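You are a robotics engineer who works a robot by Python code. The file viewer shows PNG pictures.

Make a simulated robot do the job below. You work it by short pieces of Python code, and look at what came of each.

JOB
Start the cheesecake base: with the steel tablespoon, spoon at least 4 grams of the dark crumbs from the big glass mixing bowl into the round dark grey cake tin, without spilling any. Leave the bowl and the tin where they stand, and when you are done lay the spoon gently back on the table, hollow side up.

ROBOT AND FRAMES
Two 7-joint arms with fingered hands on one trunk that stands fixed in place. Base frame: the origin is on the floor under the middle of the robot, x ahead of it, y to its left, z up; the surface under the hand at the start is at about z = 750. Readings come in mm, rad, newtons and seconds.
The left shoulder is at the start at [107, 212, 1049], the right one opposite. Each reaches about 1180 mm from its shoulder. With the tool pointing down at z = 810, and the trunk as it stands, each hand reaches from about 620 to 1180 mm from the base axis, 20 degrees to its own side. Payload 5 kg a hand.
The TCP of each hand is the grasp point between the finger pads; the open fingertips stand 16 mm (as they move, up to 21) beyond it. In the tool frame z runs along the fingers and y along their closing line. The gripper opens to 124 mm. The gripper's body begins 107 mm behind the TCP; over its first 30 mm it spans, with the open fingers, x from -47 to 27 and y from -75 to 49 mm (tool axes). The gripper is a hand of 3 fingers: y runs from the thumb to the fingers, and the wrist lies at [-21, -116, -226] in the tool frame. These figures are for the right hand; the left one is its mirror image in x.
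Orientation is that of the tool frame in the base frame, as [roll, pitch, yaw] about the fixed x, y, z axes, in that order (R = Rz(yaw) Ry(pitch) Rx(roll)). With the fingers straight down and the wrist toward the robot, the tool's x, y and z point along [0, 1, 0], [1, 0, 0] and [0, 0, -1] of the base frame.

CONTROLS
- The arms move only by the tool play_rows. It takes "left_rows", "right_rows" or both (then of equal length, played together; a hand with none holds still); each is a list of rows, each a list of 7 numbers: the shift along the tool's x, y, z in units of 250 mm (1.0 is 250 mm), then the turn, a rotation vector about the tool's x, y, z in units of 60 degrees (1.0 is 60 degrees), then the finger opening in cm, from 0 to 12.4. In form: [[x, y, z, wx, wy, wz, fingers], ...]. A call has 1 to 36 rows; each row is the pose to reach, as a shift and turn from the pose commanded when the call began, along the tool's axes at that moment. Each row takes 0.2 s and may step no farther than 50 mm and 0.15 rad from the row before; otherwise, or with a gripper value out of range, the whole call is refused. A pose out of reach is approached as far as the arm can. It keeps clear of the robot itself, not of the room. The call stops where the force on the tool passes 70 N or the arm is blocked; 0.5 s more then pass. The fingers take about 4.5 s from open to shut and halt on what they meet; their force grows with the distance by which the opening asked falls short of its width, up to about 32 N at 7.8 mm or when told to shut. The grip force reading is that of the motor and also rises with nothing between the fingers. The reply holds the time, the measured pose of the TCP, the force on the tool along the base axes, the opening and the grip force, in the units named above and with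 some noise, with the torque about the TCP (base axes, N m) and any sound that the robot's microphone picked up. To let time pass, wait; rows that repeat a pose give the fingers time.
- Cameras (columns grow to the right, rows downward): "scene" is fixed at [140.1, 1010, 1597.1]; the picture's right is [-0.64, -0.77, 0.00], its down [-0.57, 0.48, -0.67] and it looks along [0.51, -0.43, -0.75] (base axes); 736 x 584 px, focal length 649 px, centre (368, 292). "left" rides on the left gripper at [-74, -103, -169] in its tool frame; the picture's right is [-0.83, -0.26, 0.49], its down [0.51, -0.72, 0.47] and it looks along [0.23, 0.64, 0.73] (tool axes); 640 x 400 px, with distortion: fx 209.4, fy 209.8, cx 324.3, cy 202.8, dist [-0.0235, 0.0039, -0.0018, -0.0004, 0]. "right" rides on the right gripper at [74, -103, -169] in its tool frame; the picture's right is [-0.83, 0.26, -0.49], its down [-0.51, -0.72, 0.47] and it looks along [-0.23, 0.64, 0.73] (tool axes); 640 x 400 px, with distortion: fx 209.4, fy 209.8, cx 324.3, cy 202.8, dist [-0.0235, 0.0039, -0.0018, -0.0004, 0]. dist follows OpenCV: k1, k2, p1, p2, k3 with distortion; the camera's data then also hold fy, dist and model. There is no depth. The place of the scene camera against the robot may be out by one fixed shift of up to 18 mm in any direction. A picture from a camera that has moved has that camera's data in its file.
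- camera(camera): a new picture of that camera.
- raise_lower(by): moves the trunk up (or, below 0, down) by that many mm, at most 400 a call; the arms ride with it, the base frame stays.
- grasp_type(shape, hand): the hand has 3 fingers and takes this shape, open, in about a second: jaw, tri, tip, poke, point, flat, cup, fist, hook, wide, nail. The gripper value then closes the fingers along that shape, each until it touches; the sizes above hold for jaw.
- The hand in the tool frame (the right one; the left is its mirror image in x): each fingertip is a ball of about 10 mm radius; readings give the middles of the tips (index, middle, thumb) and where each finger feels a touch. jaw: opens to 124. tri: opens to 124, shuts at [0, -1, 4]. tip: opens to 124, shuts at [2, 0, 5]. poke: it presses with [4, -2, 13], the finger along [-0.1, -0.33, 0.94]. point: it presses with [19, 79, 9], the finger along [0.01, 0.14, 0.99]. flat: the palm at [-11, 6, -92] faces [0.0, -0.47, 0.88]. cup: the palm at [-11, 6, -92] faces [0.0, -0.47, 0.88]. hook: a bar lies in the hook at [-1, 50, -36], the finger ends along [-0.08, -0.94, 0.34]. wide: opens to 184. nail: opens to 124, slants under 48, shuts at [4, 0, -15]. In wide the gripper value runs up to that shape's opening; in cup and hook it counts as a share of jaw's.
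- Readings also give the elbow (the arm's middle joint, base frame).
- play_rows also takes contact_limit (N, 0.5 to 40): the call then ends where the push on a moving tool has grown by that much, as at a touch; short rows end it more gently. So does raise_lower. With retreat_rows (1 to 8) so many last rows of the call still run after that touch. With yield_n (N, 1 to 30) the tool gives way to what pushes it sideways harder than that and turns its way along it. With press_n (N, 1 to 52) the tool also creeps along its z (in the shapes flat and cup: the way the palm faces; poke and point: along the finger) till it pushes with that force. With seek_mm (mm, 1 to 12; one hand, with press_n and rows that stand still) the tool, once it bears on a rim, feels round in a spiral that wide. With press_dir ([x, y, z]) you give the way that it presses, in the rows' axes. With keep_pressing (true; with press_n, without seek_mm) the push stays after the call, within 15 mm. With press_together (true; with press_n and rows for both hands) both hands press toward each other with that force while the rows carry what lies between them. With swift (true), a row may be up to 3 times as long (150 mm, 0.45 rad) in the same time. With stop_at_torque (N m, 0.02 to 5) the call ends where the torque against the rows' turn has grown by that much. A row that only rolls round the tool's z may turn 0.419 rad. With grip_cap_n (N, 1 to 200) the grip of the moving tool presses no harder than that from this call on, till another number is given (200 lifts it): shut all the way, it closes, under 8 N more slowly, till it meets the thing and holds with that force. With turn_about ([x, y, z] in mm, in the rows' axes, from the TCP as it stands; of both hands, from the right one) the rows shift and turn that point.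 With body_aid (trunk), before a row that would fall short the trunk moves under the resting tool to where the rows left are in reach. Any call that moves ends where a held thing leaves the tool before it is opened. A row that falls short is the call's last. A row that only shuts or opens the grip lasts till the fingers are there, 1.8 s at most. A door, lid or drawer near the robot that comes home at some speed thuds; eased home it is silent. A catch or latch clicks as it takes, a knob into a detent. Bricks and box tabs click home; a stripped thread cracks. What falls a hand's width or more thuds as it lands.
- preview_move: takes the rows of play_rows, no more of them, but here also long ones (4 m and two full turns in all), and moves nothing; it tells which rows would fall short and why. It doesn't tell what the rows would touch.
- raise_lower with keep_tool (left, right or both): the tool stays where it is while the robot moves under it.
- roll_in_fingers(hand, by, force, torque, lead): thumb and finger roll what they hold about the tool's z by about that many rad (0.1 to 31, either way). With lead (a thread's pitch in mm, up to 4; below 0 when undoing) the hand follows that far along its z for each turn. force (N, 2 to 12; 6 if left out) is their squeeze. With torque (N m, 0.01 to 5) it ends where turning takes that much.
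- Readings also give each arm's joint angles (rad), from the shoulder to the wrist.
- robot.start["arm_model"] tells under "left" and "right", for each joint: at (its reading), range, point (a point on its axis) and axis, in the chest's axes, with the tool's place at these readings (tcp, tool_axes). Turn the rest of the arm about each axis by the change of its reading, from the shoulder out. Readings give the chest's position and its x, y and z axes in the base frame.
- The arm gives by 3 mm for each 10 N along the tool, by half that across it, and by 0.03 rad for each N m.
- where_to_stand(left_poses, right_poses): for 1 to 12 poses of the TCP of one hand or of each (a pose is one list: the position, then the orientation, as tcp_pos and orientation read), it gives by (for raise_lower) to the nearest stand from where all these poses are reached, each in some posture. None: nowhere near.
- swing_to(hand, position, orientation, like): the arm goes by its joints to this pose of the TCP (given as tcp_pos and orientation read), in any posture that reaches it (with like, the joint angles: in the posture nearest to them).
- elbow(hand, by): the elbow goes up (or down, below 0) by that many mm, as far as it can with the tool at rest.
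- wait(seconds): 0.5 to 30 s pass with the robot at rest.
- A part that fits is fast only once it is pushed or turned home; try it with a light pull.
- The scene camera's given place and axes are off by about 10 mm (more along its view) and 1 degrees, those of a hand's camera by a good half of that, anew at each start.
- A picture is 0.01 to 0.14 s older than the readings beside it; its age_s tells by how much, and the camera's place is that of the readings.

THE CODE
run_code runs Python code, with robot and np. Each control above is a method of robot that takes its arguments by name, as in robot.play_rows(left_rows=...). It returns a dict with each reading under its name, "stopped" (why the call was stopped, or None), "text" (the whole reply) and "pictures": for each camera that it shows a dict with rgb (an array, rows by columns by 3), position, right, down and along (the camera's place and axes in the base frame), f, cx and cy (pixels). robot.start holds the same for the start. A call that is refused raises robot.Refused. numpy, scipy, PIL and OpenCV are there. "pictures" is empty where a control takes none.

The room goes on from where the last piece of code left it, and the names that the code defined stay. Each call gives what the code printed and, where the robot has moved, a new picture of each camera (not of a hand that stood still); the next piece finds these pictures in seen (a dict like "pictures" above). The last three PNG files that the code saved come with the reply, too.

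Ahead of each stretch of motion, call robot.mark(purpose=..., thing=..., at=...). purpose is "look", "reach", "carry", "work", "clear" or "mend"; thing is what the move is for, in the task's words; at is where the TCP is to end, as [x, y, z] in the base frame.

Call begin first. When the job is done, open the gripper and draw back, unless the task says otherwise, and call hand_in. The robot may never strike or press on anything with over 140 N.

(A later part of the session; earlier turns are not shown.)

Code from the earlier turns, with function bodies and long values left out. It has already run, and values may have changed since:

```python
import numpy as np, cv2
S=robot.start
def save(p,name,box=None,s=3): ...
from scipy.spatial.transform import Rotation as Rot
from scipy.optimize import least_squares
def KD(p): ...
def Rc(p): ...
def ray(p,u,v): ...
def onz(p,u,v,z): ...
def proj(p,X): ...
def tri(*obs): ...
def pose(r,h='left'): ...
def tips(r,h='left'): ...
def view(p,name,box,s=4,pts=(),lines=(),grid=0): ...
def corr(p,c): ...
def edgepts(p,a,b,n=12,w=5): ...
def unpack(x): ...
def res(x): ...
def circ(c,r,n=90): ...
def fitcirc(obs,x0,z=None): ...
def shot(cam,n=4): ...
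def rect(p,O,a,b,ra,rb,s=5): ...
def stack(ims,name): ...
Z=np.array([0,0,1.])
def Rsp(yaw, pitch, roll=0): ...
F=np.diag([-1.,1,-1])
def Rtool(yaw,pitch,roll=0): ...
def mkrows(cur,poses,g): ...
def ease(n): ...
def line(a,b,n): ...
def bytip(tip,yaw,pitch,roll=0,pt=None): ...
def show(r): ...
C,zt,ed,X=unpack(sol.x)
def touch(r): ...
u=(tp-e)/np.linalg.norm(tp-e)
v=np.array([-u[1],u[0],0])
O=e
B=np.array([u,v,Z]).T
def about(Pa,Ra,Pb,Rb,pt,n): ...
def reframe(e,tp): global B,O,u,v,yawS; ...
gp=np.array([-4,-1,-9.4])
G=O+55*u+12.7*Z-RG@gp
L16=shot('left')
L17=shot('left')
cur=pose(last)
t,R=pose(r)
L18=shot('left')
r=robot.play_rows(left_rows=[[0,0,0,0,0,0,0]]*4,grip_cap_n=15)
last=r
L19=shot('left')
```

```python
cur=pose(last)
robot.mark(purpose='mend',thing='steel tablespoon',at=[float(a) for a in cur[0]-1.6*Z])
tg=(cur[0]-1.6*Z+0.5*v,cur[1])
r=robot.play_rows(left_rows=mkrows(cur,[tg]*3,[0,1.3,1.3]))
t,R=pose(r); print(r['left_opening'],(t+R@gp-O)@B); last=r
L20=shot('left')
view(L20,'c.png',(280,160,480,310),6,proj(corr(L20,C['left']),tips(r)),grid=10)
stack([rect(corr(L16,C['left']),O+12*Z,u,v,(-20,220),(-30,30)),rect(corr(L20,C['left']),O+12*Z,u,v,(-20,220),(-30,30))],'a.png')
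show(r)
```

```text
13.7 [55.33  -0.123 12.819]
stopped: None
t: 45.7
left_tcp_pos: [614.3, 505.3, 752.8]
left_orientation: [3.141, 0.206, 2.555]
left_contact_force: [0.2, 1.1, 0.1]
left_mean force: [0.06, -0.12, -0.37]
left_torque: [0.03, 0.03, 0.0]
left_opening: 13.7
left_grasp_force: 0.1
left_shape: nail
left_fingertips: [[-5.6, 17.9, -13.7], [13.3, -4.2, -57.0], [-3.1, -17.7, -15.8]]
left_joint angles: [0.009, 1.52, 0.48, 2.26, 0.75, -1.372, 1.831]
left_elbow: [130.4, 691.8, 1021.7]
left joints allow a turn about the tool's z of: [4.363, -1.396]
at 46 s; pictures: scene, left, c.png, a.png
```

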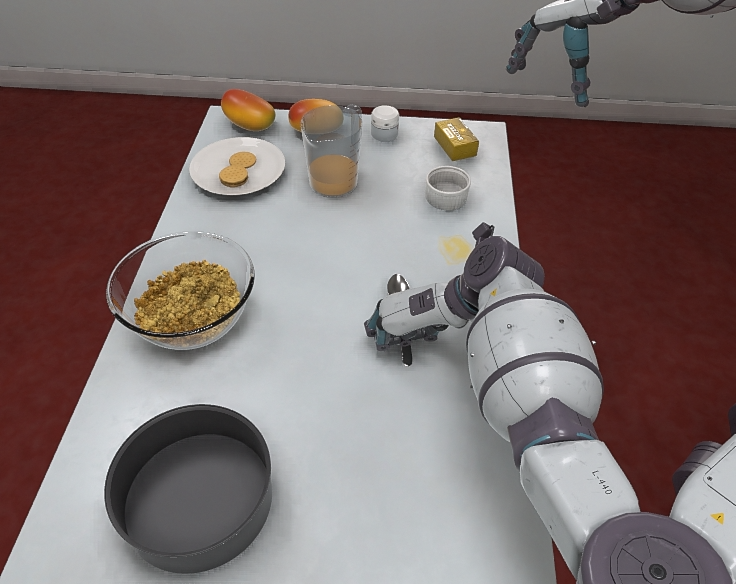

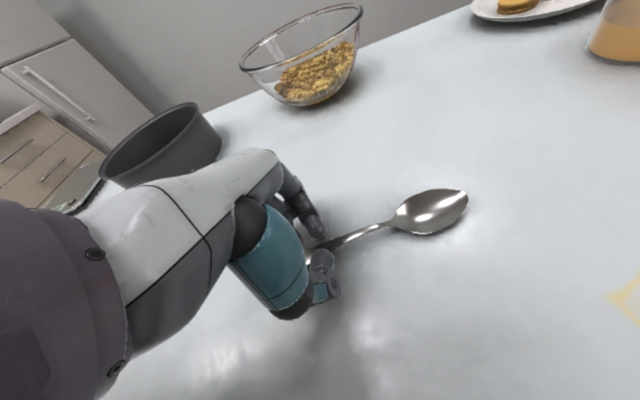

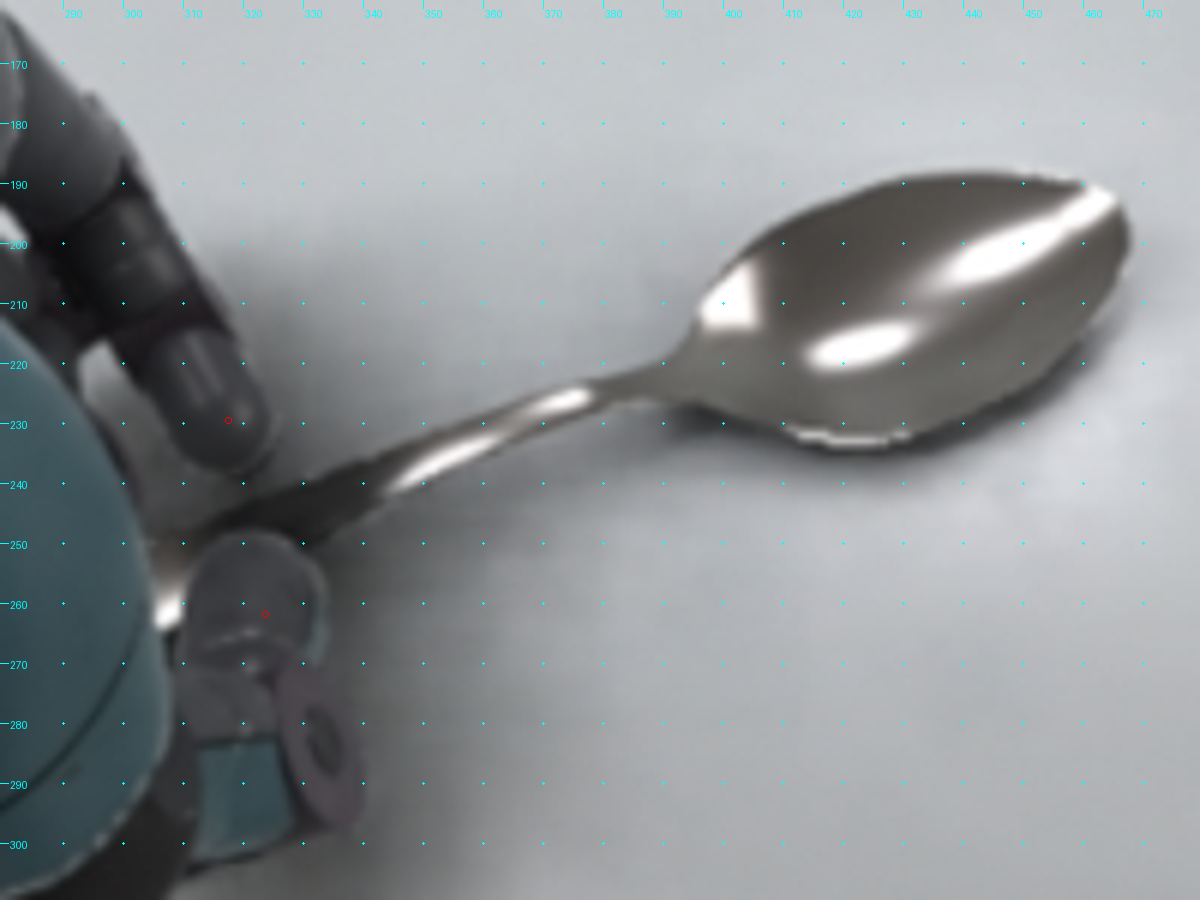

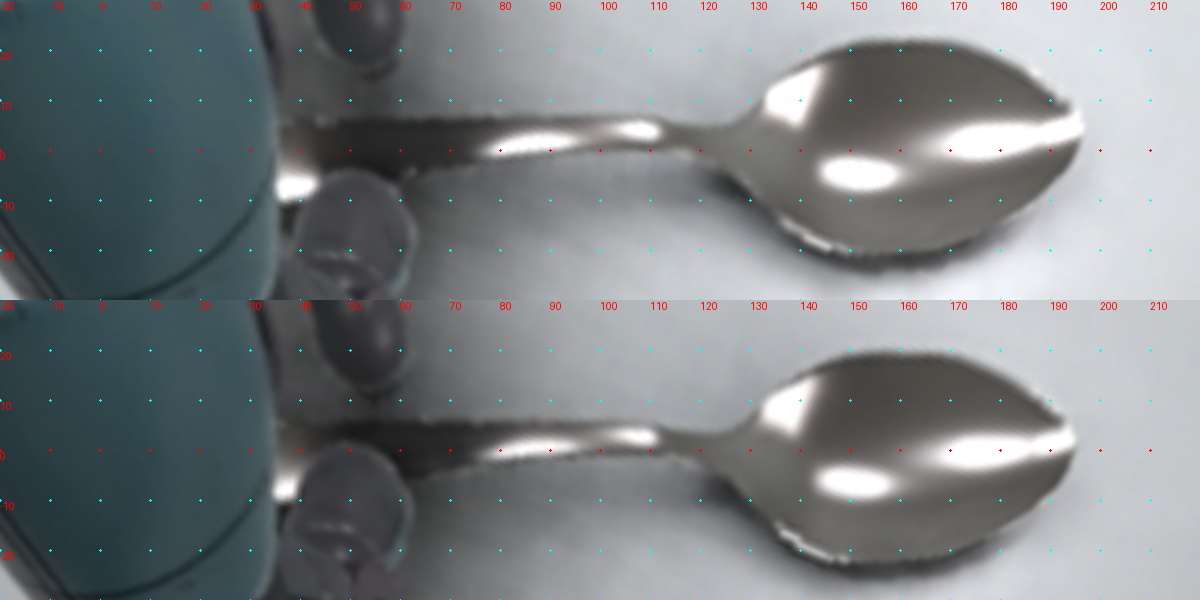

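```python
robot.mark(purpose='reach',thing='steel tablespoon',at=[float(a) for a in pose(last)[0]])
r=robot.play_rows(left_rows=[[0,0,0,0,0,0,0]]*2,grip_cap_n=18)
show(r); last=r; touch(r)
t,R=pose(r); print((t+R@gp-O)@B)
L21=shot('left'); sc21=shot('scene')
view(L21,'c.png',(280,160,480,310),6,proj(corr(L21,C['left']),tips(r)),grid=10)
```

```text
stopped: None
t: 46.8
left_tcp_pos: [615.0, 505.2, 752.9]
left_orientation: [3.141, 0.206, 2.555]
left_contact_force: [-0.1, 1.0, 1.2]
left_mean force: [0.04, 0.12, 0.89]
left_torque: [-0.04, -0.01, 0.03]
left_opening: 4.2
left_grasp_force: 4.3
left_shape: nail
left_fingertips: [[-6.3, 10.1, -14.8], [13.0, -3.7, -61.2], [-2.9, -14.7, -16.2]]
left_touch: [[-4.8, 4.1, -9.3], -, [-3.9, -8.1, -7.0]]
left_joint angles: [0.01, 1.518, 0.48, 2.26, 0.75, -1.372, 1.829]
left_elbow: [130.4, 691.8, 1021.7]
left joints allow a turn about the tool's z of: [4.363, -1.396]
touch-tip: [[1.5, -6.0, 5.5], None, [-1.0, 6.6, 9.2]]
[55.953  0.211 12.919]
at 47 s; pictures: scene, left, c.png
```

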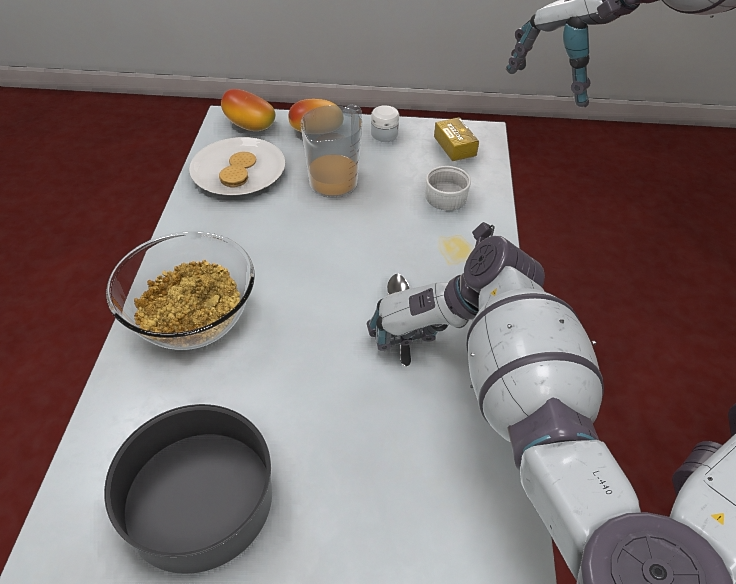

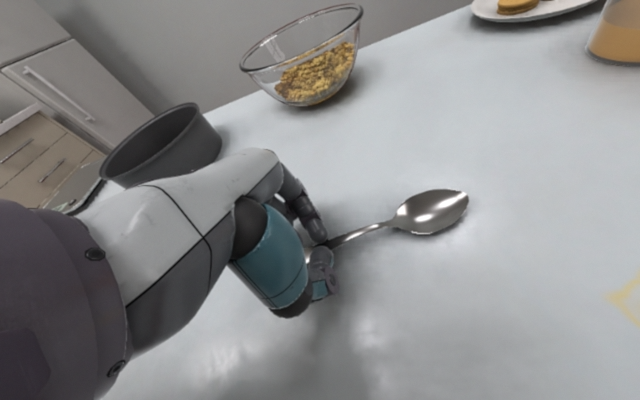

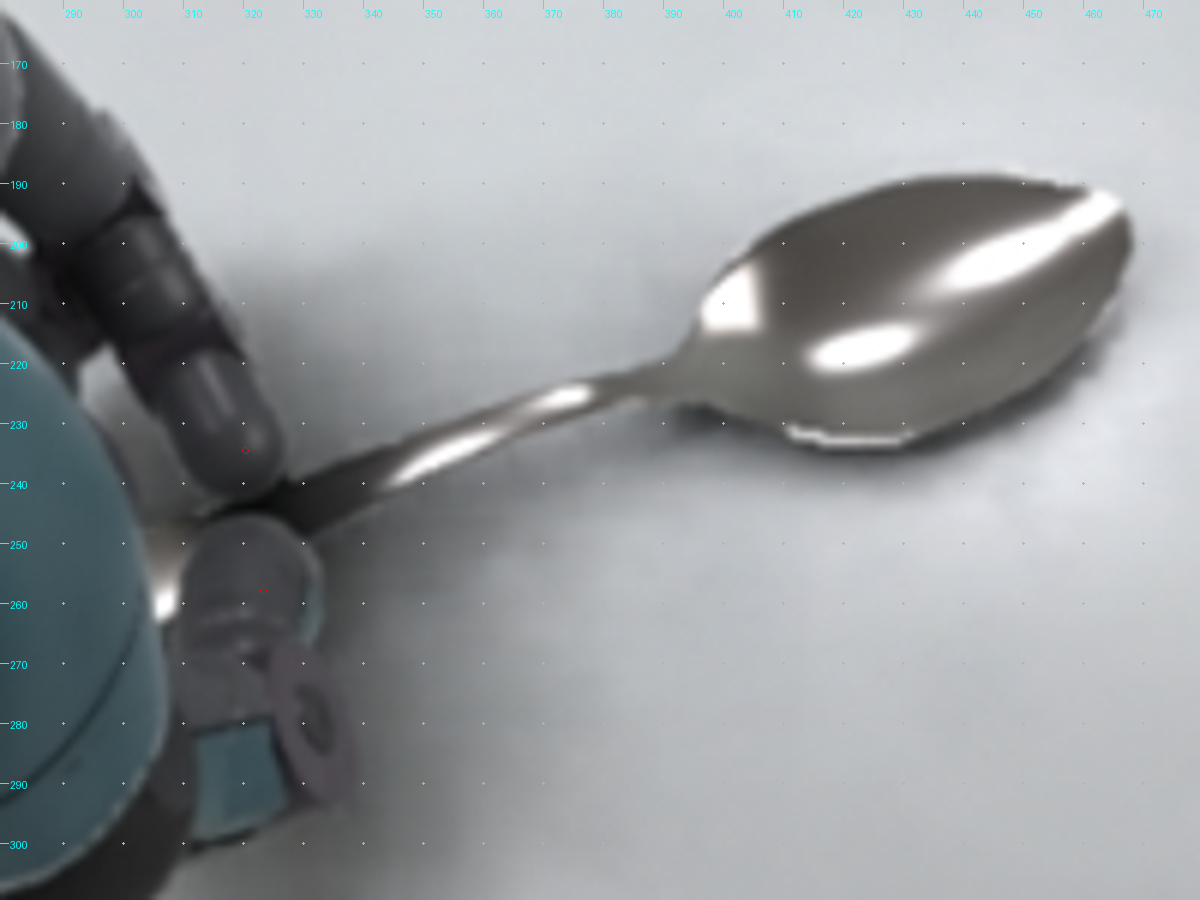

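```python
r21=last; cur=pose(last)
robot.mark(purpose='carry',thing='steel tablespoon',at=[float(a) for a in cur[0]+8*Z])
r=robot.play_rows(left_rows=mkrows(cur,line(cur,(cur[0]+8*Z,cur[1]),6),0))
show(r); last=r; touch(r)
t,R=pose(r); print((t+R@gp-O)@B)
L22=shot('left'); sc22=shot('scene')
view(L22,'c.png',(280,160,480,310),6,proj(corr(L22,C['left']),tips(r)),grid=10)
stack([rect(corr(sc21,C['scene']),O+3*Z,u,v,(-20,220),(-30,30)),rect(corr(sc22,C['scene']),O+3*Z,u,v,(-20,220),(-30,30))],'a.png')
```

```text
stopped: None
t: 48.2
left_tcp_pos: [614.7, 506.0, 760.0]
left_orientation: [3.141, 0.206, 2.555]
left_contact_force: [0.0, -0.8, -0.2]
left_torque: [-0.01, 0.02, 0.02]
left_opening: 3.4
left_grasp_force: 5.0
left_shape: nail
left_fingertips: [[-6.3, 10.1, -14.8], [13.0, -3.7, -61.2], [-2.9, -14.7, -16.2]]
left_touch: [[-3.8, 5.0, -7.8], -, [-2.4, -7.4, -6.8]]
left_joint angles: [0.019, 1.517, 0.49, 2.262, 0.763, -1.384, 1.817]
left_elbow: [125.4, 688.7, 1019.4]
left joints allow a turn about the tool's z of: [4.363, -1.396]
touch-tip: [[2.5, -5.1, 7.0], None, [0.5, 7.3, 9.4]]
[55.237  0.678 20.019]
at 48 s; pictures: scene, left, c.png, a.png
```

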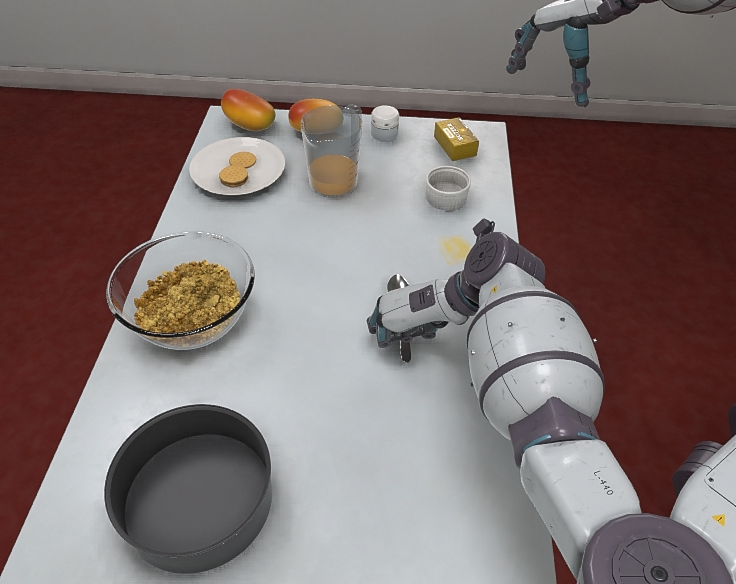

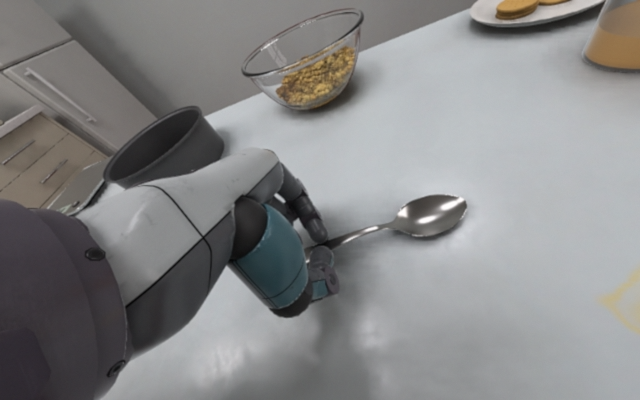

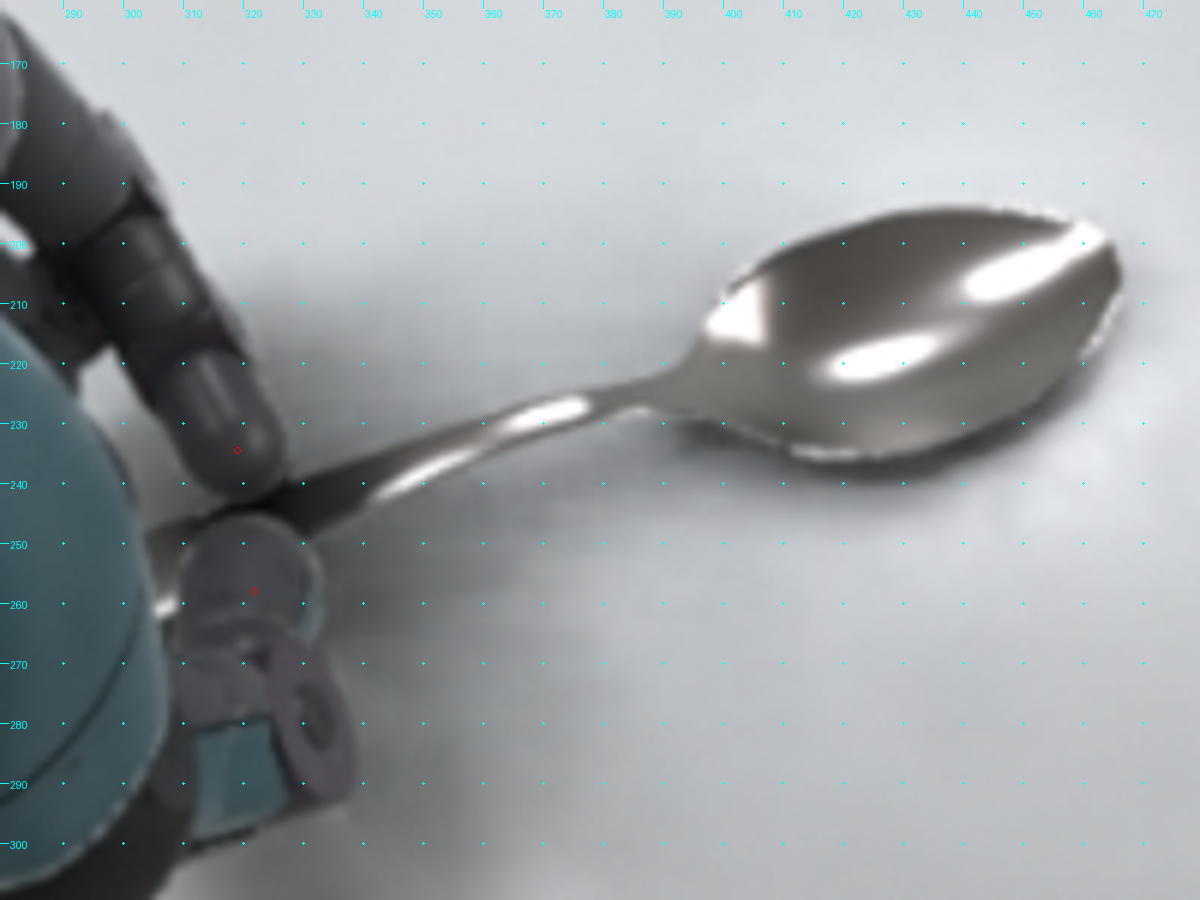

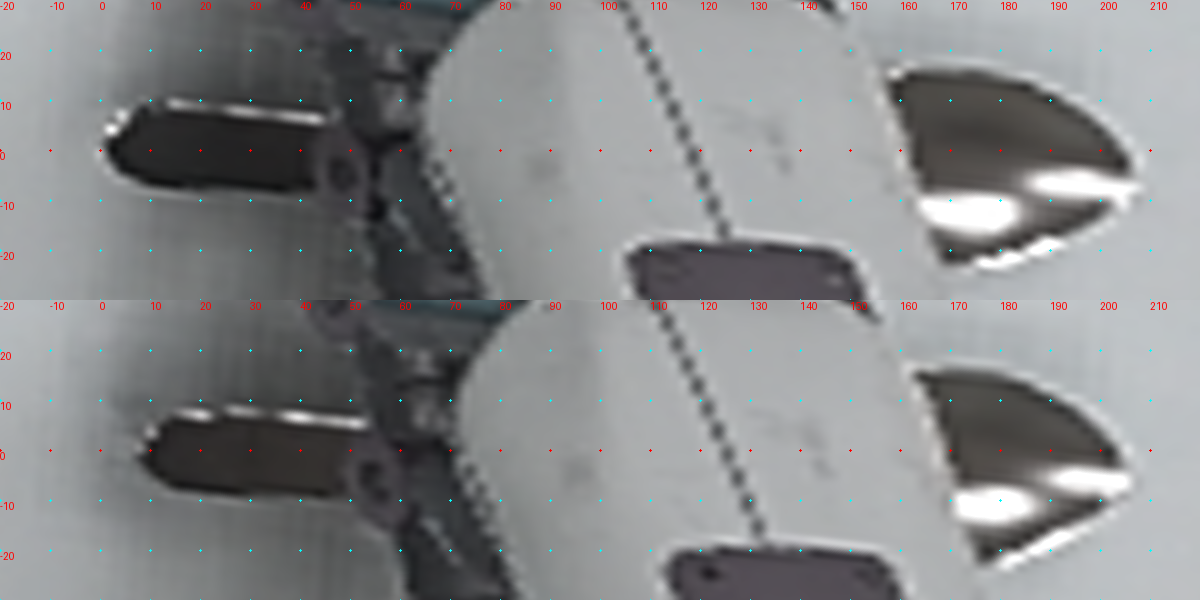

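```python
AM=S['arm_model']['left']
q0=np.array(AM['at']);PT=np.array(AM['point']);AX=np.array(AM['axis']);AX/=np.linalg.norm(AX,axis=1)[:,None];RNG=np.array(AM['range'])
def fk(q,r=None):
    r=r or last
    Rb=np.array(r['chest axes']).T; tb=np.array(r['chest position'],float)
    R=Rb.copy();t=tb.copy();pts=[]
    for i in range(7):
        pts.append(R@PT[i]+t)
        Ri=cv2.Rodrigues(AX[i]*(q[i]-q0[i]))[0]
        t=t+R@(PT[i]-Ri@PT[i]);R=R@Ri
    return R@np.array(AM['tcp'])+t,R@np.array(AM['tool_axes']).T,np.array(pts)
print(fk(last['left_joint angles']),pose(last),last['chest position'])
def ik(T,R,qi,w=0.5):
    def f(q):
        t,Rr,_=fk(q); return np.r_[t-T,300*cv2.Rodrigues(Rr@R.T)[0].ravel(),w*(q-qi)]
    s=least_squares(f,np.clip(qi,RNG[:,0]+.06,RNG[:,1]-.06),bounds=(RNG[:,0]+.05,RNG[:,1]-.05),max_nfev=60)
    return s.x,np.linalg.norm(s.fun[:6])
nE=np.array([1,1,0])/2**.5; dE=np.array([-1,1,0])/2**.5
def Rup(yaw,hp,roll=0): # thumb on top; hp = handle pitch (tip side down >0)
    return Rsp(yaw,hp,roll)@Rsp(0,0,-90)@F
qc=np.array(last['left_joint angles']); rng=np.random.default_rng(0)
for tt in (-400,-300,-200,-100,0,100,200):
  for yw in (55,):
    Pn=573*nE+tt*dE+750*Z; d=Rsp(yw,0)[:,0]
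    qa,ea=ik(Pn,Rtool(yw,0),qc)
    print(tt,yw,Pn.round(),'nail',qa.round(2),round(ea,1),fk(qa)[2][3].round())
    for k in range(4):
        qi=qc.copy(); qi[6]=-1.5; qi+=rng.normal(0,.7,7)*(k>0)
        qb,eb=ik(Pn-32*d,Rup(yw,-18),qi)
        print('      up',qb.round(2),round(eb,1),fk(qb)[2][3].round(),fk(qb)[2][5].round())
```

```text
(array([614.01 , 505.824, 758.819]), array([[-0.814,  0.555,  0.17 ],
       [ 0.544,  0.832, -0.112],
       [-0.204,  0.001, -0.979]]), array([[ 107.246,  128.4  , 1046.768],
       [ 107.246,  212.1  , 1046.768],
       [ 102.615,  355.451, 1040.607],
       [ 127.196,  690.702, 1020.683],
       [ 259.319,  631.728, 1002.904],
       [ 494.058,  446.435,  975.181],
       [ 519.962,  469.05 ,  932.175]])) (array([614.7, 506. , 760. ]), array([[-0.815,  0.553,  0.171],
       [ 0.542,  0.833, -0.113],
       [-0.205,  0.001, -0.979]])) [91.5, 0.4, 1059.1]
-400 55 [688. 122. 750.] nail [ 2.68  0.17 -2.52  1.38  2.35 -1.65  2.95] 145.1 [ 548.  272. 1225.]
      up [ 0.99  0.83 -0.73  2.41  0.25 -1.17 -2.76] 0.0 [241. 550. 734.] [453. 180. 853.]
      up [ 1.19  0.94 -0.97  2.41  0.22 -1.13 -2.57] 0.0 [277. 582. 793.] [453. 180. 853.]
      up [-0.65  2.34  0.69  2.41 -0.02 -1.03 -1.59] 0.0 [ 450.  542. 1109.] [453. 180. 853.]
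      up [ 1.02  0.86 -0.78  2.41  0.24 -1.16 -2.73] 0.0 [248. 558. 745.] [453. 180. 853.]
-300 55 [617. 193. 750.] nail [ 2.75  0.39 -2.52  1.63  2.26 -1.6   2.95] 166.7 [ 513.  373. 1245.]
      up [-0.53  2.17  0.41  2.46 -0.31 -0.91 -1.49] 34.4 [ 381.  599. 1120.] [409. 265. 830.]
      up [ 1.24  1.26 -1.16  2.46  0.09 -0.83 -2.35] 34.4 [216. 657. 905.] [409. 265. 830.]
      up [-0.45  2.32  0.27  2.46 -0.39 -0.97 -1.3 ] 34.4 [ 420.  557. 1163.] [409. 265. 830.]
      up [-0.43  2.37  0.23  2.46 -0.41 -0.99 -1.24] 34.4 [ 433.  539. 1177.] [409. 265. 830.]
-200 55 [547. 264. 750.] nail [ 2.81  0.66 -2.52  1.84  2.1  -1.61  2.95] 184.0 [ 451.  488. 1236.]
      up [-0.2   1.67  0.03  2.46 -0.5  -0.54 -1.75] 62.2 [ 167.  688. 1051.] [349. 367. 805.]
      up [ 0.92  1.56 -1.04  2.46 -0.36 -0.5  -1.95] 62.2 [ 133.  690. 1019.] [349. 367. 805.]
      up [-0.22  1.63  0.07  2.46 -0.45 -0.53 -1.82] 62.2 [ 154.  689. 1039.] [349. 367. 805.]
      up [ 0.76  1.56 -0.88  2.46 -0.36 -0.5  -1.95] 62.2 [ 133.  690. 1018.] [349. 367. 805.]
-100 55 [476. 334. 750.] nail [ 1.73  1.44 -1.18  2.27  1.42 -1.96  2.95] 191.7 [ 199.  682. 1011.]
      up [ 0.83  1.84 -1.23  2.46 -1.21 -0.51 -1.15] 62.6 [ 103.  682. 1144.] [266. 450. 803.]
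      up [ 2.12  1.93 -2.28  2.46 -0.53 -0.17 -1.96] 62.6 [ -38.  669. 1040.] [266. 450. 803.]
      up [ 0.42  1.92 -0.9   2.46 -1.25 -0.65 -1.05] 62.6 [ 162.  672. 1173.] [266. 450. 803.]
      up [-0.32  0.71  0.55  2.46  1.23 -0.58  2.34] 62.7 [-168.  537.  826.] [265. 450. 803.]
0 55 [405. 405. 750.] nail [-0.46  1.37  0.99  2.46  1.28 -1.96  2.95] 152.7 [ 54. 687. 999.]
      up [-1.1   0.89  0.92  2.46 -0.5   0.09 -2.1 ] 40.5 [-171.  602. 1078.] [178. 505. 823.]
      up [-1.08  0.88  0.91  2.46 -0.6   0.1  -2.  ] 40.5 [-174.  600. 1075.] [178. 505. 823.]
      up [-0.03  2.22 -0.95  2.46 -1.49 -1.17 -0.81] 40.5 [ 291.  612. 1237.] [178. 505. 823.]
      up [-1.09  0.89  0.92  2.46 -0.5   0.1  -2.09] 40.5 [-171.  602. 1078.] [178. 505. 823.]
100 55 [334. 476. 750.] nail [-0.86  1.25  1.35  2.46  1.28 -1.96  2.95] 108.5 [ -10.  677. 1034.]
      up [-1.1   0.6   0.97  2.46 -0.76  0.31 -1.89] 0.4 [-267.  507. 1100.] [ 99. 534. 853.]
      up [-1.1   0.6   0.97  2.46 -0.76  0.31 -1.89] 0.4 [-267.  507. 1100.] [ 99. 534. 853.]
      up [-1.1   0.6   0.97  2.46 -0.76  0.31 -1.89] 0.4 [-267.  507. 1100.] [ 99. 534. 853.]
      up [-1.1   0.6   0.97  2.46 -0.76  0.31 -1.89] 0.4 [-267.  507. 1100.] [ 99. 534. 853.]
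200 55 [264. 547. 750.] nail [-0.99  1.11  1.41  2.46  1.22 -1.96  2.95] 66.6 [ -72.  657. 1057.]
      up [-1.1   0.47  1.02  2.3  -0.56  0.58 -2.13] 0.0 [-302.  455. 1109.] [ 28. 604. 853.]
      up [-0.06  0.04  1.39  2.3   1.72 -1.61  1.71] 0.0 [-204.  266.  686.] [ 28. 604. 853.]
      up [-0.43  2.23 -1.21  2.3  -1.68 -1.72 -0.76] 0.0 [ 351.  610. 1158.] [ 29. 604. 853.]
      up [-0.84  0.33  1.07  2.3   2.21 -0.79  1.35] 0.0 [-334.  396. 1001.] [ 28. 604. 853.]
at 48 s; pictures: none, as the robot has not moved
```

```python
import time
t0=time.time()
cur=pose(last)
def prev(ps,c=None,g=0):
    tx=robot.preview_move(left_rows=mkrows(c or pose(last),ps,g))['text']; return tx
for tt in (-450,-380,-300,-150,0,100,200,300):
    out=[]
    for ro in (0,-25,20):
        best=None
        for yw in (-25,-10,5,20,35,50,65):
            Pn=573*nE+tt*dE+750*Z
            if prev([(Pn,Rtool(yw,0,ro))]).startswith('every'): best=yw
            else: break
        out.append((ro,best))
    print(tt,out)
print(time.time()-t0)
print(prev([(573*nE+100*dE+750*Z,Rtool(50,0,0))]))
```

```text
-450 [(0, -25), (-25, None), (20, -10)]
-380 [(0, -10), (-25, -10), (20, 5)]
-300 [(0, -10), (-25, 5), (20, 5)]
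-150 [(0, None), (-25, -25), (20, None)]
0 [(0, None), (-25, None), (20, None)]
100 [(0, None), (-25, None), (20, None)]
200 [(0, None), (-25, -25), (20, None)]
300 [(0, None), (-25, 20), (20, None)]
6.065510511398315
left hand would fall short: row 1 (row 1: joint 4, 6 at its end (1 is at the shoulder); short by 129.0 mm and 0.646 rad; the last pose is in reach with the trunk moved by 100.0 mm; with body_aid the robot looks for a place from which the rows are in reach)
left fingertips at the last pose, as now bent (base frame): [[328.0, 484.0, 765.0], [321.0, 453.0, 807.0], [345.0, 465.0, 766.0]]
at 48 s; pictures: scene
```

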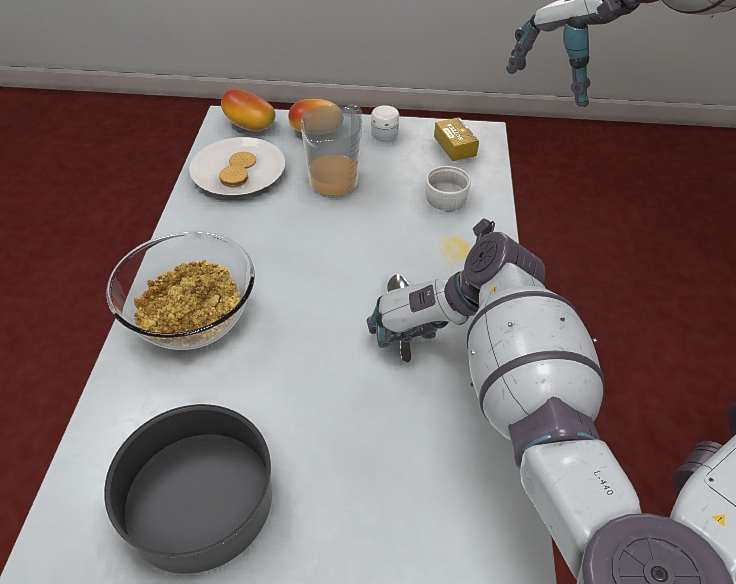

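```python
HS=np.array([0,10,23,42,50,57,67,77,85,100,110,124.]);HH=np.array([1.2,3.2,5.9,9.9,11.6,13.1,14.9,16.4,17.3,18,17,11.])
WS=np.array([0,3,8,25,45,57,70,85,100,124.]);WW=np.array([1.5,5.5,7.3,7.8,7.1,6.3,5.4,4.2,3,2.6])
def flipsim(Pm,T=1.6,dt=3e-4):
    # own toy model; Pm columns: s,roll,pitch(handle frame, tip up>0),yaw,lateral,finger centre height,mu
    n=len(Pm); s_,ro,pi_,yw,lat,fh,mu=Pm.T
    Rh=Rot.from_euler('ZYX',np.c_[yw,-pi_,ro],degrees=True).as_matrix()@F
    op=20.
    f0=np.array([[-9,10+op/2,5.1],[16,10+op/2,5.1],[-.7,-11-op/2,3.5]]); ax=np.array([[0,.86,-.5],[0,.86,-.5],[0,-.37,-.93]]); rad=np.array([8.5,8.5,10])
    fw=np.einsum('nij,kj->nki',Rh,f0); axw=np.einsum('nij,kj->nki',Rh,ax)
    mid=np.einsum('nij,j->ni',Rh,np.array([0,-.5,4.3]))
    t=np.c_[s_-mid[:,0],lat-mid[:,1],fh-fw[:,:2,2].min(1)]
    f_start=fw+t[:,None]; cd=Rh[:,None,:,1]*np.array([-1,-1,1.])[None,:,None]
    fp=f_start.copy(); fv=0*fp; trav=np.zeros(n)
    com=np.array([103,0,9.5]); m=42e-6; I=np.array([2.8e-3,.14,.14]); mf=20e-6 # N s2/mm
    x=np.tile(com,(n,1)); R=np.tile(np.eye(3),(n,1,1)); V=np.zeros((n,3)); W=np.zeros((n,3))
    ss=np.array([0,1.5,3,5,8,15,25,35.]); g1=np.array([[a,sg*np.interp(a,WS,WW),np.interp(a,HS,HH)+dz] for a in ss for sg in(-1,1) for dz in (-1.2,)])
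    ph=np.linspace(-1,1,25); g2=np.c_[155+4*ph**2,20.5*ph,12*(1-np.sqrt(1-.8*ph**2))/(1-np.sqrt(.2))]
    st=np.zeros((n,5,3)); k=10.; kf=np.array([5,5,7.])[None,:,None]; ar=np.arange(n); mus=np.c_[mu,mu,mu,0*mu+.5,0*mu+.5]
    for it in range(int(T/dt)):
        c=fp[:,:,None]+axw[:,:,None]*np.array([0,4,9.])[None,None,:,None]
        cl=np.einsum('nji,nklj->nkli',R,c-x[:,None,None])+com
        sl=(np.interp(cl[...,0]+3,HS,HH)-np.interp(cl[...,0]-3,HS,HH))/6
        s1=np.clip(cl[...,0]+(cl[...,2]-np.interp(cl[...,0],HS,HH))*sl,0,124); w=np.interp(s1,WS,WW)-1.15
        q=np.stack([s1,np.clip(cl[...,1],-w,w),np.interp(s1,HS,HH)],-1); d=q-cl; dn=np.linalg.norm(d,axis=-1)
        j=dn.argmin(2)[:,:,None,None]; q=np.take_along_axis(q,j,2)[:,:,0]; d=np.take_along_axis(d,j,2)[:,:,0]; dn=dn.min(2)
        nr=np.zeros((n,5,3)); rr=np.zeros((n,5,3)); pen=np.zeros((n,5))
        nl=d/dn[...,None]; nr[:,:3]=np.einsum('nij,nkj->nki',R,nl); rr[:,:3]=np.einsum('nij,nkj->nki',R,q-1.15*nl-com); pen[:,:3]=rad+1.15-dn
        for a,g in((3,g1),(4,g2)):
            hz=R[:,2]@(g-com).T; jj=hz.argmin(1); rr[:,a]=np.einsum('nij,nj->ni',R,g[jj]-com); pen[:,a]=-(x[:,2]+hz[ar,jj]); nr[:,a,2]=1
        vr=V[:,None]+np.cross(W[:,None],rr); vr[:,:3]-=fv
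        vn=(vr*nr).sum(-1); fn=np.maximum(0,k*pen-.006*vn)*(pen>0); vt=vr-vn[...,None]*nr
        st+=vt*dt; st-=(st*nr).sum(-1)[...,None]*nr
        sc_=np.minimum(1,mus*fn/(k*np.linalg.norm(st,axis=-1)+1e-9)); st*=sc_[...,None]
        ft=-k*st-.004*vt; ft*=np.minimum(1,mus*fn/(np.linalg.norm(ft,axis=-1)+1e-9))[...,None]
        Fc=fn[...,None]*nr+ft
        tgt=f_start+cd*trav[:,None,None]; Fs=kf*(tgt-fp); sq=(Fs[:,2]*cd[:,2]).sum(-1)
        trav+=13.5*dt*((sq<14)&(trav<17))
        fv+=dt*(Fs-Fc[:,:3]-.015*fv)/mf; fp+=dt*fv
        V+=dt*(Fc.sum(1)/m-9810*Z); x+=dt*V
        tq=np.einsum('nji,nj->ni',R,np.cross(rr,Fc).sum(1)); W+=dt*np.einsum('nij,nj->ni',R,tq/I); W*=1-3*dt
        R=Rot.from_rotvec(W*dt).as_matrix()@R
    cl=np.einsum('nji,nkj->nki',R,fp-x[:,None])+com
    side=cl[...,2]-np.interp(cl[...,0],HS,HH)
    ok=(side[:,0]<-7)&(side[:,1]<-7)&(side[:,2]>7)&(fn[:,:3]>1).all(1)
    marg=(np.interp(cl[...,0],WS,WW)-abs(cl[...,1])).min(1)
    return ok,marg,cl[...,1],np.degrees(np.arctan2(R[:,2,1],R[:,2,2]))
import itertools
t0=time.time()
SS=(48,56,64,72);RO=(-16,-22,-28);LA=(-3,-1,1,3);MU=(.4,.7,1.0)
Pm=np.array([[s,ro,3,0,la,9.5,mu] for s,ro,la,mu in itertools.product(SS,RO,LA,MU)],float)
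ok,marg,cy,rl=flipsim(Pm)
print(time.time()-t0)
M=np.where(ok,marg,-9).reshape(4,3,4,3)
for i,s in enumerate(SS):
    for j,ro in enumerate(RO): print(s,ro,' | '.join(' '.join('%4.1f'%a for a in M[i,j,k]) for k in range(4)))
```

```text
3.7677338123321533
48 -16 -9.0 -9.0 -9.0 | -9.0 -9.0 -9.0 | -9.0 -9.0 -9.0 | -9.0 -9.0 -9.0
48 -22 -9.0 -9.0 -9.0 | -9.0 -9.0 -9.0 | -9.0 -9.0 -9.0 | -9.0 -9.0 -9.0
48 -28 -9.0 -9.0 -9.0 | -9.0 -9.0 -9.0 | -9.0 -9.0 -9.0 | -9.0 -9.0 -9.0
56 -16 -9.0 -9.0 -9.0 | -9.0 -9.0 -9.0 | -9.0 -9.0 -9.0 | -9.0 -9.0 -9.0
56 -22 -9.0 -9.0 -9.0 | -9.0 -9.0 -9.0 | -9.0 -9.0 -9.0 | -9.0 -9.0 -9.0
56 -28 -9.0 -9.0 -9.0 | -9.0 -9.0 -9.0 | -9.0 -9.0 -9.0 | -9.0 -9.0 -9.0
64 -16 -9.0 -9.0 -9.0 | -9.0 -9.0 -9.0 | -9.0 -9.0 -9.0 | -9.0 -9.0 -9.0
64 -22 -9.0 -9.0 -9.0 | -9.0 -9.0 -9.0 | -9.0 -9.0 -9.0 | -9.0 -9.0 -9.0
64 -28 -9.0 -9.0 -9.0 | -9.0 -9.0 -9.0 | -9.0 -9.0 -9.0 | -9.0 -9.0 -9.0
72 -16  4.1  4.2 -9.0 | -9.0 -9.0 -9.0 | -9.0 -9.0 -9.0 | -9.0 -9.0 -9.0
72 -22 -9.0 -4.1 -3.8 | -9.0 -9.0 -9.0 | -9.0 -9.0 -9.0 | -9.0 -9.0 -9.0
72 -28 -9.0 -9.0 -9.0 | -9.0 -9.0 -9.0 | -9.0 -9.0 -9.0 | -9.0 -9.0 -9.0
at 48 s; pictures: none, as the robot has not moved
```

```python
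t0=time.time()
ok,marg,cy,rl=flipsim(np.array([[57,0,9,0,0.5,11.1,mu] for mu in(.2,.3,.4,.6)]+[[77,3.3,9.3,0,-.5,11,mu] for mu in(.2,.3,.4,.6)]))
print(ok,cy,rl)
N=1500
Pm=np.c_[rng.uniform(35,85,N),rng.uniform(-22,2,N),rng.uniform(-4,10,N),rng.uniform(-14,6,N),rng.uniform(-6,6,N),rng.uniform(9,11,N),rng.choice([.15,.3,.5],N)]
ok,marg,cy,rl=flipsim(Pm); print(time.time()-t0,ok.mean())
good=ok&(marg>1.5)
for j,nm in enumerate('s roll pitch yaw lat h mu'.split()):
    b=np.linspace(Pm[:,j].min(),Pm[:,j].max()+1e-6,7); k=np.digitize(Pm[:,j],b)-1
    print(nm,[(round((b[i]+b[i+1])/2,1),round(good[k==i].mean(),2)) for i in range(6) if (k==i).any()])
print(np.c_[Pm,marg][good&(Pm[:,0]<58)].round(1)[:60])
```

```text
[False False False False False False False False] [[ 12.693  13.791 -14.786]
 [ 13.129  14.245 -14.843]
 [ 13.15   14.351 -14.842]
 [ 13.162  14.579 -14.858]
 [ -4.031  -9.161 -12.357]
 [ -2.165 -15.989 -12.39 ]
 [ -2.795 -13.556 -12.399]
 [  8.167  10.645   3.448]] [-14.255 -10.14  -10.172  -8.825  12.033  13.493  15.675 -74.636]
31.01762294769287 0.15333333333333332
s [(np.float64(39.2), np.float64(0.1)), (np.float64(47.5), np.float64(0.09)), (np.float64(55.8), np.float64(0.08)), (np.float64(64.2), np.float64(0.11)), (np.float64(72.5), np.float64(0.18)), (np.float64(80.8), np.float64(0.11))]
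roll [(np.float64(-20.0), np.float64(0.02)), (np.float64(-16.0), np.float64(0.1)), (np.float64(-12.0), np.float64(0.16)), (np.float64(-8.0), np.float64(0.14)), (np.float64(-4.0), np.float64(0.11)), (np.float64(-0.0), np.float64(0.14))]
pitch [(np.float64(-2.8), np.float64(0.08)), (np.float64(-0.5), np.float64(0.13)), (np.float64(1.8), np.float64(0.14)), (np.float64(4.2), np.float64(0.08)), (np.float64(6.5), np.float64(0.13)), (np.float64(8.8), np.float64(0.11))]
yaw [(np.float64(-12.3), np.float64(0.25)), (np.float64(-9.0), np.float64(0.17)), (np.float64(-5.7), np.float64(0.08)), (np.float64(-2.3), np.float64(0.07)), (np.float64(1.0), np.float64(0.06)), (np.float64(4.3), np.float64(0.05))]
lat [(np.float64(-5.0), np.float64(0.2)), (np.float64(-3.0), np.float64(0.21)), (np.float64(-1.0), np.float64(0.1)), (np.float64(1.0), np.float64(0.06)), (np.float64(3.0), np.float64(0.05)), (np.float64(5.0), np.float64(0.03))]
h [(np.float64(9.2), np.float64(0.16)), (np.float64(9.5), np.float64(0.13)), (np.float64(9.8), np.float64(0.1)), (np.float64(10.2), np.float64(0.1)), (np.float64(10.5), np.float64(0.11)), (np.float64(10.8), np.float64(0.09))]
mu [(np.float64(0.2), np.float64(0.14)), (np.float64(0.3), np.float64(0.12)), (np.float64(0.5), np.float64(0.07))]
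[[ 38.1  -5.4  -1.6 -10.3   1.3   9.3   0.5   4.1]
 [ 43.2   1.3   2.3  -9.    2.1  10.7   0.2   5.8]
 [ 51.3   0.3   2.5 -10.1  -4.8  10.5   0.2   5.4]
 [ 39.7  -3.9   1.9  -9.7  -1.3   9.1   0.2   5.5]
 [ 46.6  -2.   -2.2 -12.5  -5.   10.8   0.2   4. ]
 [ 40.5  -2.2   6.8 -10.4   0.6   9.7   0.3   4.4]
 [ 47.9  -5.4   6.2 -13.   -2.4  11.    0.3   2.9]
 [ 43.3  -6.8  -0.9 -10.8  -1.7   9.1   0.5   5.2]
 [ 58.   -1.8   6.   -8.3   0.8  10.3   0.2   5.3]
 [ 40.9   0.2   0.1  -4.3  -4.5   9.3   0.2   4.7]
 [ 46.5  -6.9   0.7 -10.   -5.1  10.9   0.3   3.5]
 [ 50.8  -8.9   0.4 -12.9  -4.3   9.1   0.3   5.1]
 [ 36.4  -0.3   1.7 -10.2  -0.8  10.8   0.2   4.5]
 [ 47.3   1.4  -0.1  -4.9  -1.5   9.1   0.3   3.8]
 [ 48.7  -1.    1.9  -8.6  -3.5   9.8   0.3   4.8]
 [ 56.4  -2.6   1.7 -12.3   2.1  10.6   0.5   4. ]
 [ 55.8  -9.3   0.3   0.9  -1.7   9.5   0.2   2.2]
 [ 51.3  -1.6   3.2 -10.4  -3.8  10.4   0.3   5.7]
 [ 35.6  -3.5   0.4  -8.1   5.9   9.9   0.2   4.8]
 [ 56.6  -4.7   3.3  -0.   -5.    9.2   0.3   4. ]
 [ 51.3  -7.4   8.5  -9.3  -0.2   9.1   0.2   3.4]
 [ 55.2  -8.1   7.6  -9.7  -5.3   9.8   0.2   3.1]
 [ 36.6   1.2   6.5  -7.7  -3.2  10.1   0.2   4.8]
 [ 45.5   0.6   6.1  -9.3  -2.5   9.1   0.2   6.3]
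 [ 55.6  -0.8   7.6 -12.4  -1.7  10.4   0.5   4.9]
 [ 49.6  -0.5   6.4  -8.6   4.8  10.1   0.2   3. ]
 [ 47.1  -2.4  -2.   -9.7   3.1  10.7   0.2   4.5]
 [ 39.   -1.5   5.4 -10.9  -4.5  10.2   0.2   4.5]
 [ 41.2  -1.4  -0.3 -11.3   5.9   9.2   0.5   5.4]
 [ 43.6  -2.9   3.2 -10.1   3.1  10.5   0.3   5.5]
 [ 48.7   0.2   8.6 -13.5   3.1   9.6   0.3   4.9]
 [ 43.2  -9.3  -3.3 -12.9  -3.6   9.2   0.5   2.7]
 [ 48.4  -2.4  -3.6  -7.4  -3.5   9.5   0.2   3.6]
 [ 40.5  -1.3   2.8 -13.1   0.5  10.9   0.3   5. ]
 [ 47.2  -4.7  -3.3 -12.5   1.1  10.8   0.5   3.1]
 [ 42.3  -7.1   3.2 -13.2  -3.5   9.3   0.2   4.4]
 [ 54.9  -1.5   9.  -13.5  -4.6  10.3   0.5   4.1]
 [ 36.7   2.    1.4  -6.   -3.   10.9   0.3   6.1]
 [ 54.2  -7.5   0.5 -13.4  -3.4   9.2   0.3   4. ]
 [ 43.2  -2.2   4.5  -8.5  -4.3  10.7   0.3   4.7]
 [ 53.5  -5.6  -2.2 -12.5   5.5   9.4   0.3   3.2]
 [ 49.7  -0.7  -2.6  -9.3  -3.8  10.1   0.2   4.5]
 [ 43.2  -0.1   6.2 -12.7  -0.   10.7   0.3   4.5]
 [ 42.6  -1.8   6.9 -12.7  -3.6   9.4   0.3   5. ]
 [ 46.9  -3.6   2.5 -11.3  -5.5   9.8   0.3   5.8]
 [ 53.8  -1.6   9.4  -7.9  -3.6   9.1   0.2   4.9]
 [ 58.   -1.9   8.1 -13.3   2.2   9.9   0.3   5. ]
 [ 42.   -2.2   1.7 -11.5  -5.9   9.5   0.2   5.8]
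 [ 36.9   1.5   0.1 -12.    2.7  10.9   0.3   5.1]
 [ 55.3  -3.2   0.5  -3.3  -2.2   9.5   0.5   1.9]
 [ 38.2   1.8   3.4  -8.1   1.   10.4   0.2   6. ]
 [ 42.7  -7.3  -1.  -13.5  -1.5  10.5   0.3   3.2]
 [ 56.2  -3.3   2.5  -8.7  -2.5   9.5   0.2   4.2]
 [ 55.2  -6.9   4.8 -13.3  -4.8   9.9   0.3   4.9]
 [ 43.2   1.2  -0.3 -11.9   3.1  10.4   0.3   5.1]
 [ 46.6  -1.3  -2.9 -11.8  -3.5  10.5   0.2   4.2]
 [ 48.9  -3.4   9.  -12.6  -5.4  10.2   0.3   3.1]
 [ 57.7  -3.6   7.   -6.2  -4.1  10.    0.3   4.1]
 [ 36.7  -2.7   6.  -10.9  -4.1   9.8   0.2   4.2]
 [ 47.4   1.3   8.7  -8.3  -1.8  10.7   0.2   3.9]]
at 48 s; pictures: none, as the robot has not moved
```

```python
def flipsim2(Pm,T=2.6,dt=4e-4,cap=14,op=22.,trace=False):
    # s,roll,pitch,yaw,lat,fh, mu,relax,mutable,dthumb,rf,rt,dh
    n=len(Pm); s_,ro,pi_,yw,lat,fh,mu,rel,mt,dth,rf,rt,dh=Pm.T
    Rh=Rot.from_euler('ZYX',np.c_[yw,-pi_,ro],degrees=True).as_matrix()@F
    f0=np.tile(np.array([[-9,10+op/2,5.1],[16,10+op/2,5.1],[-.7,-11-op/2,3.7]]),(n,1,1)); f0[:,2,2]+=dth
    ax=np.array([[0,.86,-.5],[0,.86,-.5],[0,-.37,-.93]]); rad=np.c_[rf,rf,rt]
    fw=np.einsum('nij,nkj->nki',Rh,f0); axw=np.einsum('nij,kj->nki',Rh,ax)
    mid=np.einsum('nij,j->ni',Rh,np.array([0,-.5,4.3]))
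    t=np.c_[s_-mid[:,0],lat-mid[:,1],fh+dh-fw[:,:2,2].min(1)]
    f_start=fw+t[:,None]; cd=Rh[:,None,:,1]*np.array([-1,-1,1.])[None,:,None]
    fp=f_start.copy(); fv=0*fp; trav=np.zeros(n); arm=np.zeros((n,3))
    com=np.array([103,0,9.5]); m=42e-6; I=np.array([2.8e-3,.14,.14]); mf=20e-6
    x=np.tile(com,(n,1)); R=np.tile(np.eye(3),(n,1,1)); V=np.zeros((n,3)); W=np.zeros((n,3))
    ss=np.array([0,1.5,3,5,8,15,25,35.]); g1=np.array([[a,sg*np.interp(a,WS,WW),np.interp(a,HS,HH)-1.2] for a in ss for sg in(-1,1)])
    ph=np.linspace(-1,1,25); g2=np.c_[155+4*ph**2,20.5*ph,12*(1-np.sqrt(1-.8*ph**2))/(1-np.sqrt(.2))]
    st=np.zeros((n,5,3)); k=7.; kf=np.array([6,6,7.])[None,:,None]; ar=np.arange(n); mus=np.c_[mu,mu,mu,mt,mt]; rx=1-dt*np.c_[rel,rel,rel,0*rel,0*rel][...,None]
    for it in range(int(T/dt)):
        c=fp[:,:,None]+axw[:,:,None]*np.array([0,5.])[None,None,:,None]
        cl=((c-x[:,None,None]).reshape(n,6,3)@R).reshape(n,3,2,3)+com
        sl=np.interp(cl[...,0],[0,55,100],[.2,.2,0])
        s1=np.clip(cl[...,0]+(cl[...,2]-np.interp(cl[...,0],HS,HH))*sl,0,124); w=np.interp(s1,WS,WW)-1.15
        q=np.stack([s1,np.clip(cl[...,1],-w,w),np.interp(s1,HS,HH)],-1); d=q-cl; dn=np.sqrt((d*d).sum(-1))
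        j=(dn[:,:,1]<dn[:,:,0])[...,None]; q=np.where(j,q[:,:,1],q[:,:,0]); d=np.where(j,d[:,:,1],d[:,:,0]); dn=dn.min(2)
        nr=np.zeros((n,5,3)); rr=np.zeros((n,5,3)); pen=np.zeros((n,5)); RT=R.transpose(0,2,1)
        nl=d/dn[...,None]; nr[:,:3]=nl@RT; rr[:,:3]=(q-1.15*nl-com)@RT; pen[:,:3]=rad+1.15-dn
        for a,g in((3,g1),(4,g2)):
            hz=R[:,2]@(g-com).T; jj=hz.argmin(1); rr[:,a]=((g[jj]-com)[:,None]@RT)[:,0]; pen[:,a]=-(x[:,2]+hz[ar,jj]); nr[:,a,2]=1
        vr=V[:,None]+np.cross(W[:,None],rr); vr[:,:3]-=fv
        vn=(vr*nr).sum(-1); fn=np.maximum(0,k*pen-.005*vn)*(pen>0); vt=vr-vn[...,None]*nr
        st+=vt*dt; st*=rx; st-=(st*nr).sum(-1)[...,None]*nr
        st*=np.minimum(1,mus*fn/(k*np.sqrt((st*st).sum(-1))+1e-9))[...,None]
        ft=-k*st-.003*vt; ft*=np.minimum(1,mus*fn/(np.sqrt((ft*ft).sum(-1))+1e-9))[...,None]
        Fc=fn[...,None]*nr+ft
        tgt=f_start+cd*trav[:,None,None]+arm[:,None]; Fs=kf*(tgt-fp); sq=(Fs[:,2]*cd[:,2]).sum(-1)
        arm+=dt*15*(-Fs.sum(1)*np.array([.15,.15,.3])-arm)
        trav+=13.5*dt*((sq<cap)&(trav<op/2+7))
        Ft=np.zeros((n,3,3)); Ft[...,2]=10*np.maximum(0,9.7-fp[...,2])
        fv+=dt*(Fs+Ft-Fc[:,:3]-.015*fv)/mf; fp+=dt*fv
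        V+=dt*(Fc.sum(1)/m-9810*Z); x+=dt*V
        tq=np.cross(rr,Fc).sum(1)[:,None]@R; W+=dt*((tq/I)@RT)[:,0]; W*=1-3*dt
        R=Rot.from_rotvec(W*dt).as_matrix()@R
    cl=(fp-x[:,None])@R+com
    side=cl[...,2]-np.interp(cl[...,0],HS,HH)
    ok=(side[:,0]<-6)&(side[:,1]<-6)&(side[:,2]>6)&(fn[:,:3]>1).all(1)
    marg=(np.interp(cl[...,0],WS,WW)-abs(cl[...,1])).min(1)
    return ok,marg,cl,np.degrees(np.arctan2(R[:,2,1],R[:,2,2]))
def variants(p):
    N=len(p); cr=rng.random(N)<.3
    p=p+rng.normal(0,1,(N,6))*[1,.5,.5,.7,.8,0]
    return np.c_[p,np.where(cr,1.,rng.uniform(.25,.6,N)),np.where(cr,rng.uniform(4,15,N),0),rng.uniform(.3,.9,N),rng.normal(0,.7,N),rng.uniform(8,9.7,N),rng.uniform(9,11,N),rng.normal(0,.5,N)]
t0=time.time()
mean=np.array([45,-7,2,-15,-5,9.5]); sd=np.array([12,5,5,7,4,.8])
for gen in range(3):
    p=mean+rng.normal(0,1,(900,6))*sd; p[:,0]=np.clip(p[:,0],25,62); p[:,5]=np.clip(p[:,5],8.5,12)
    ok,marg,cl,rl=flipsim2(variants(p)); good=ok&(marg>2.5)
    mean=p[good].mean(0); sd=p[good].std(0); print(good.mean(),mean,sd,time.time()-t0)
```

```text
0.2011111111111111 [ 49.419  -5.299   1.805 -15.805  -3.885   9.394] [8.606 3.967 4.078 5.759 2.935 0.689] 15.518821239471436
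0.3788888888888889 [ 49.663  -5.108   1.686 -16.411  -3.292   9.32 ] [6.938 3.279 3.65  5.048 2.449 0.608] 30.48421573638916
0.56 [ 49.483  -5.105   1.861 -17.342  -2.694   9.321] [5.686 2.912 3.395 4.381 2.201 0.548] 44.954076528549194
at 48 s; pictures: none, as the robot has not moved
```

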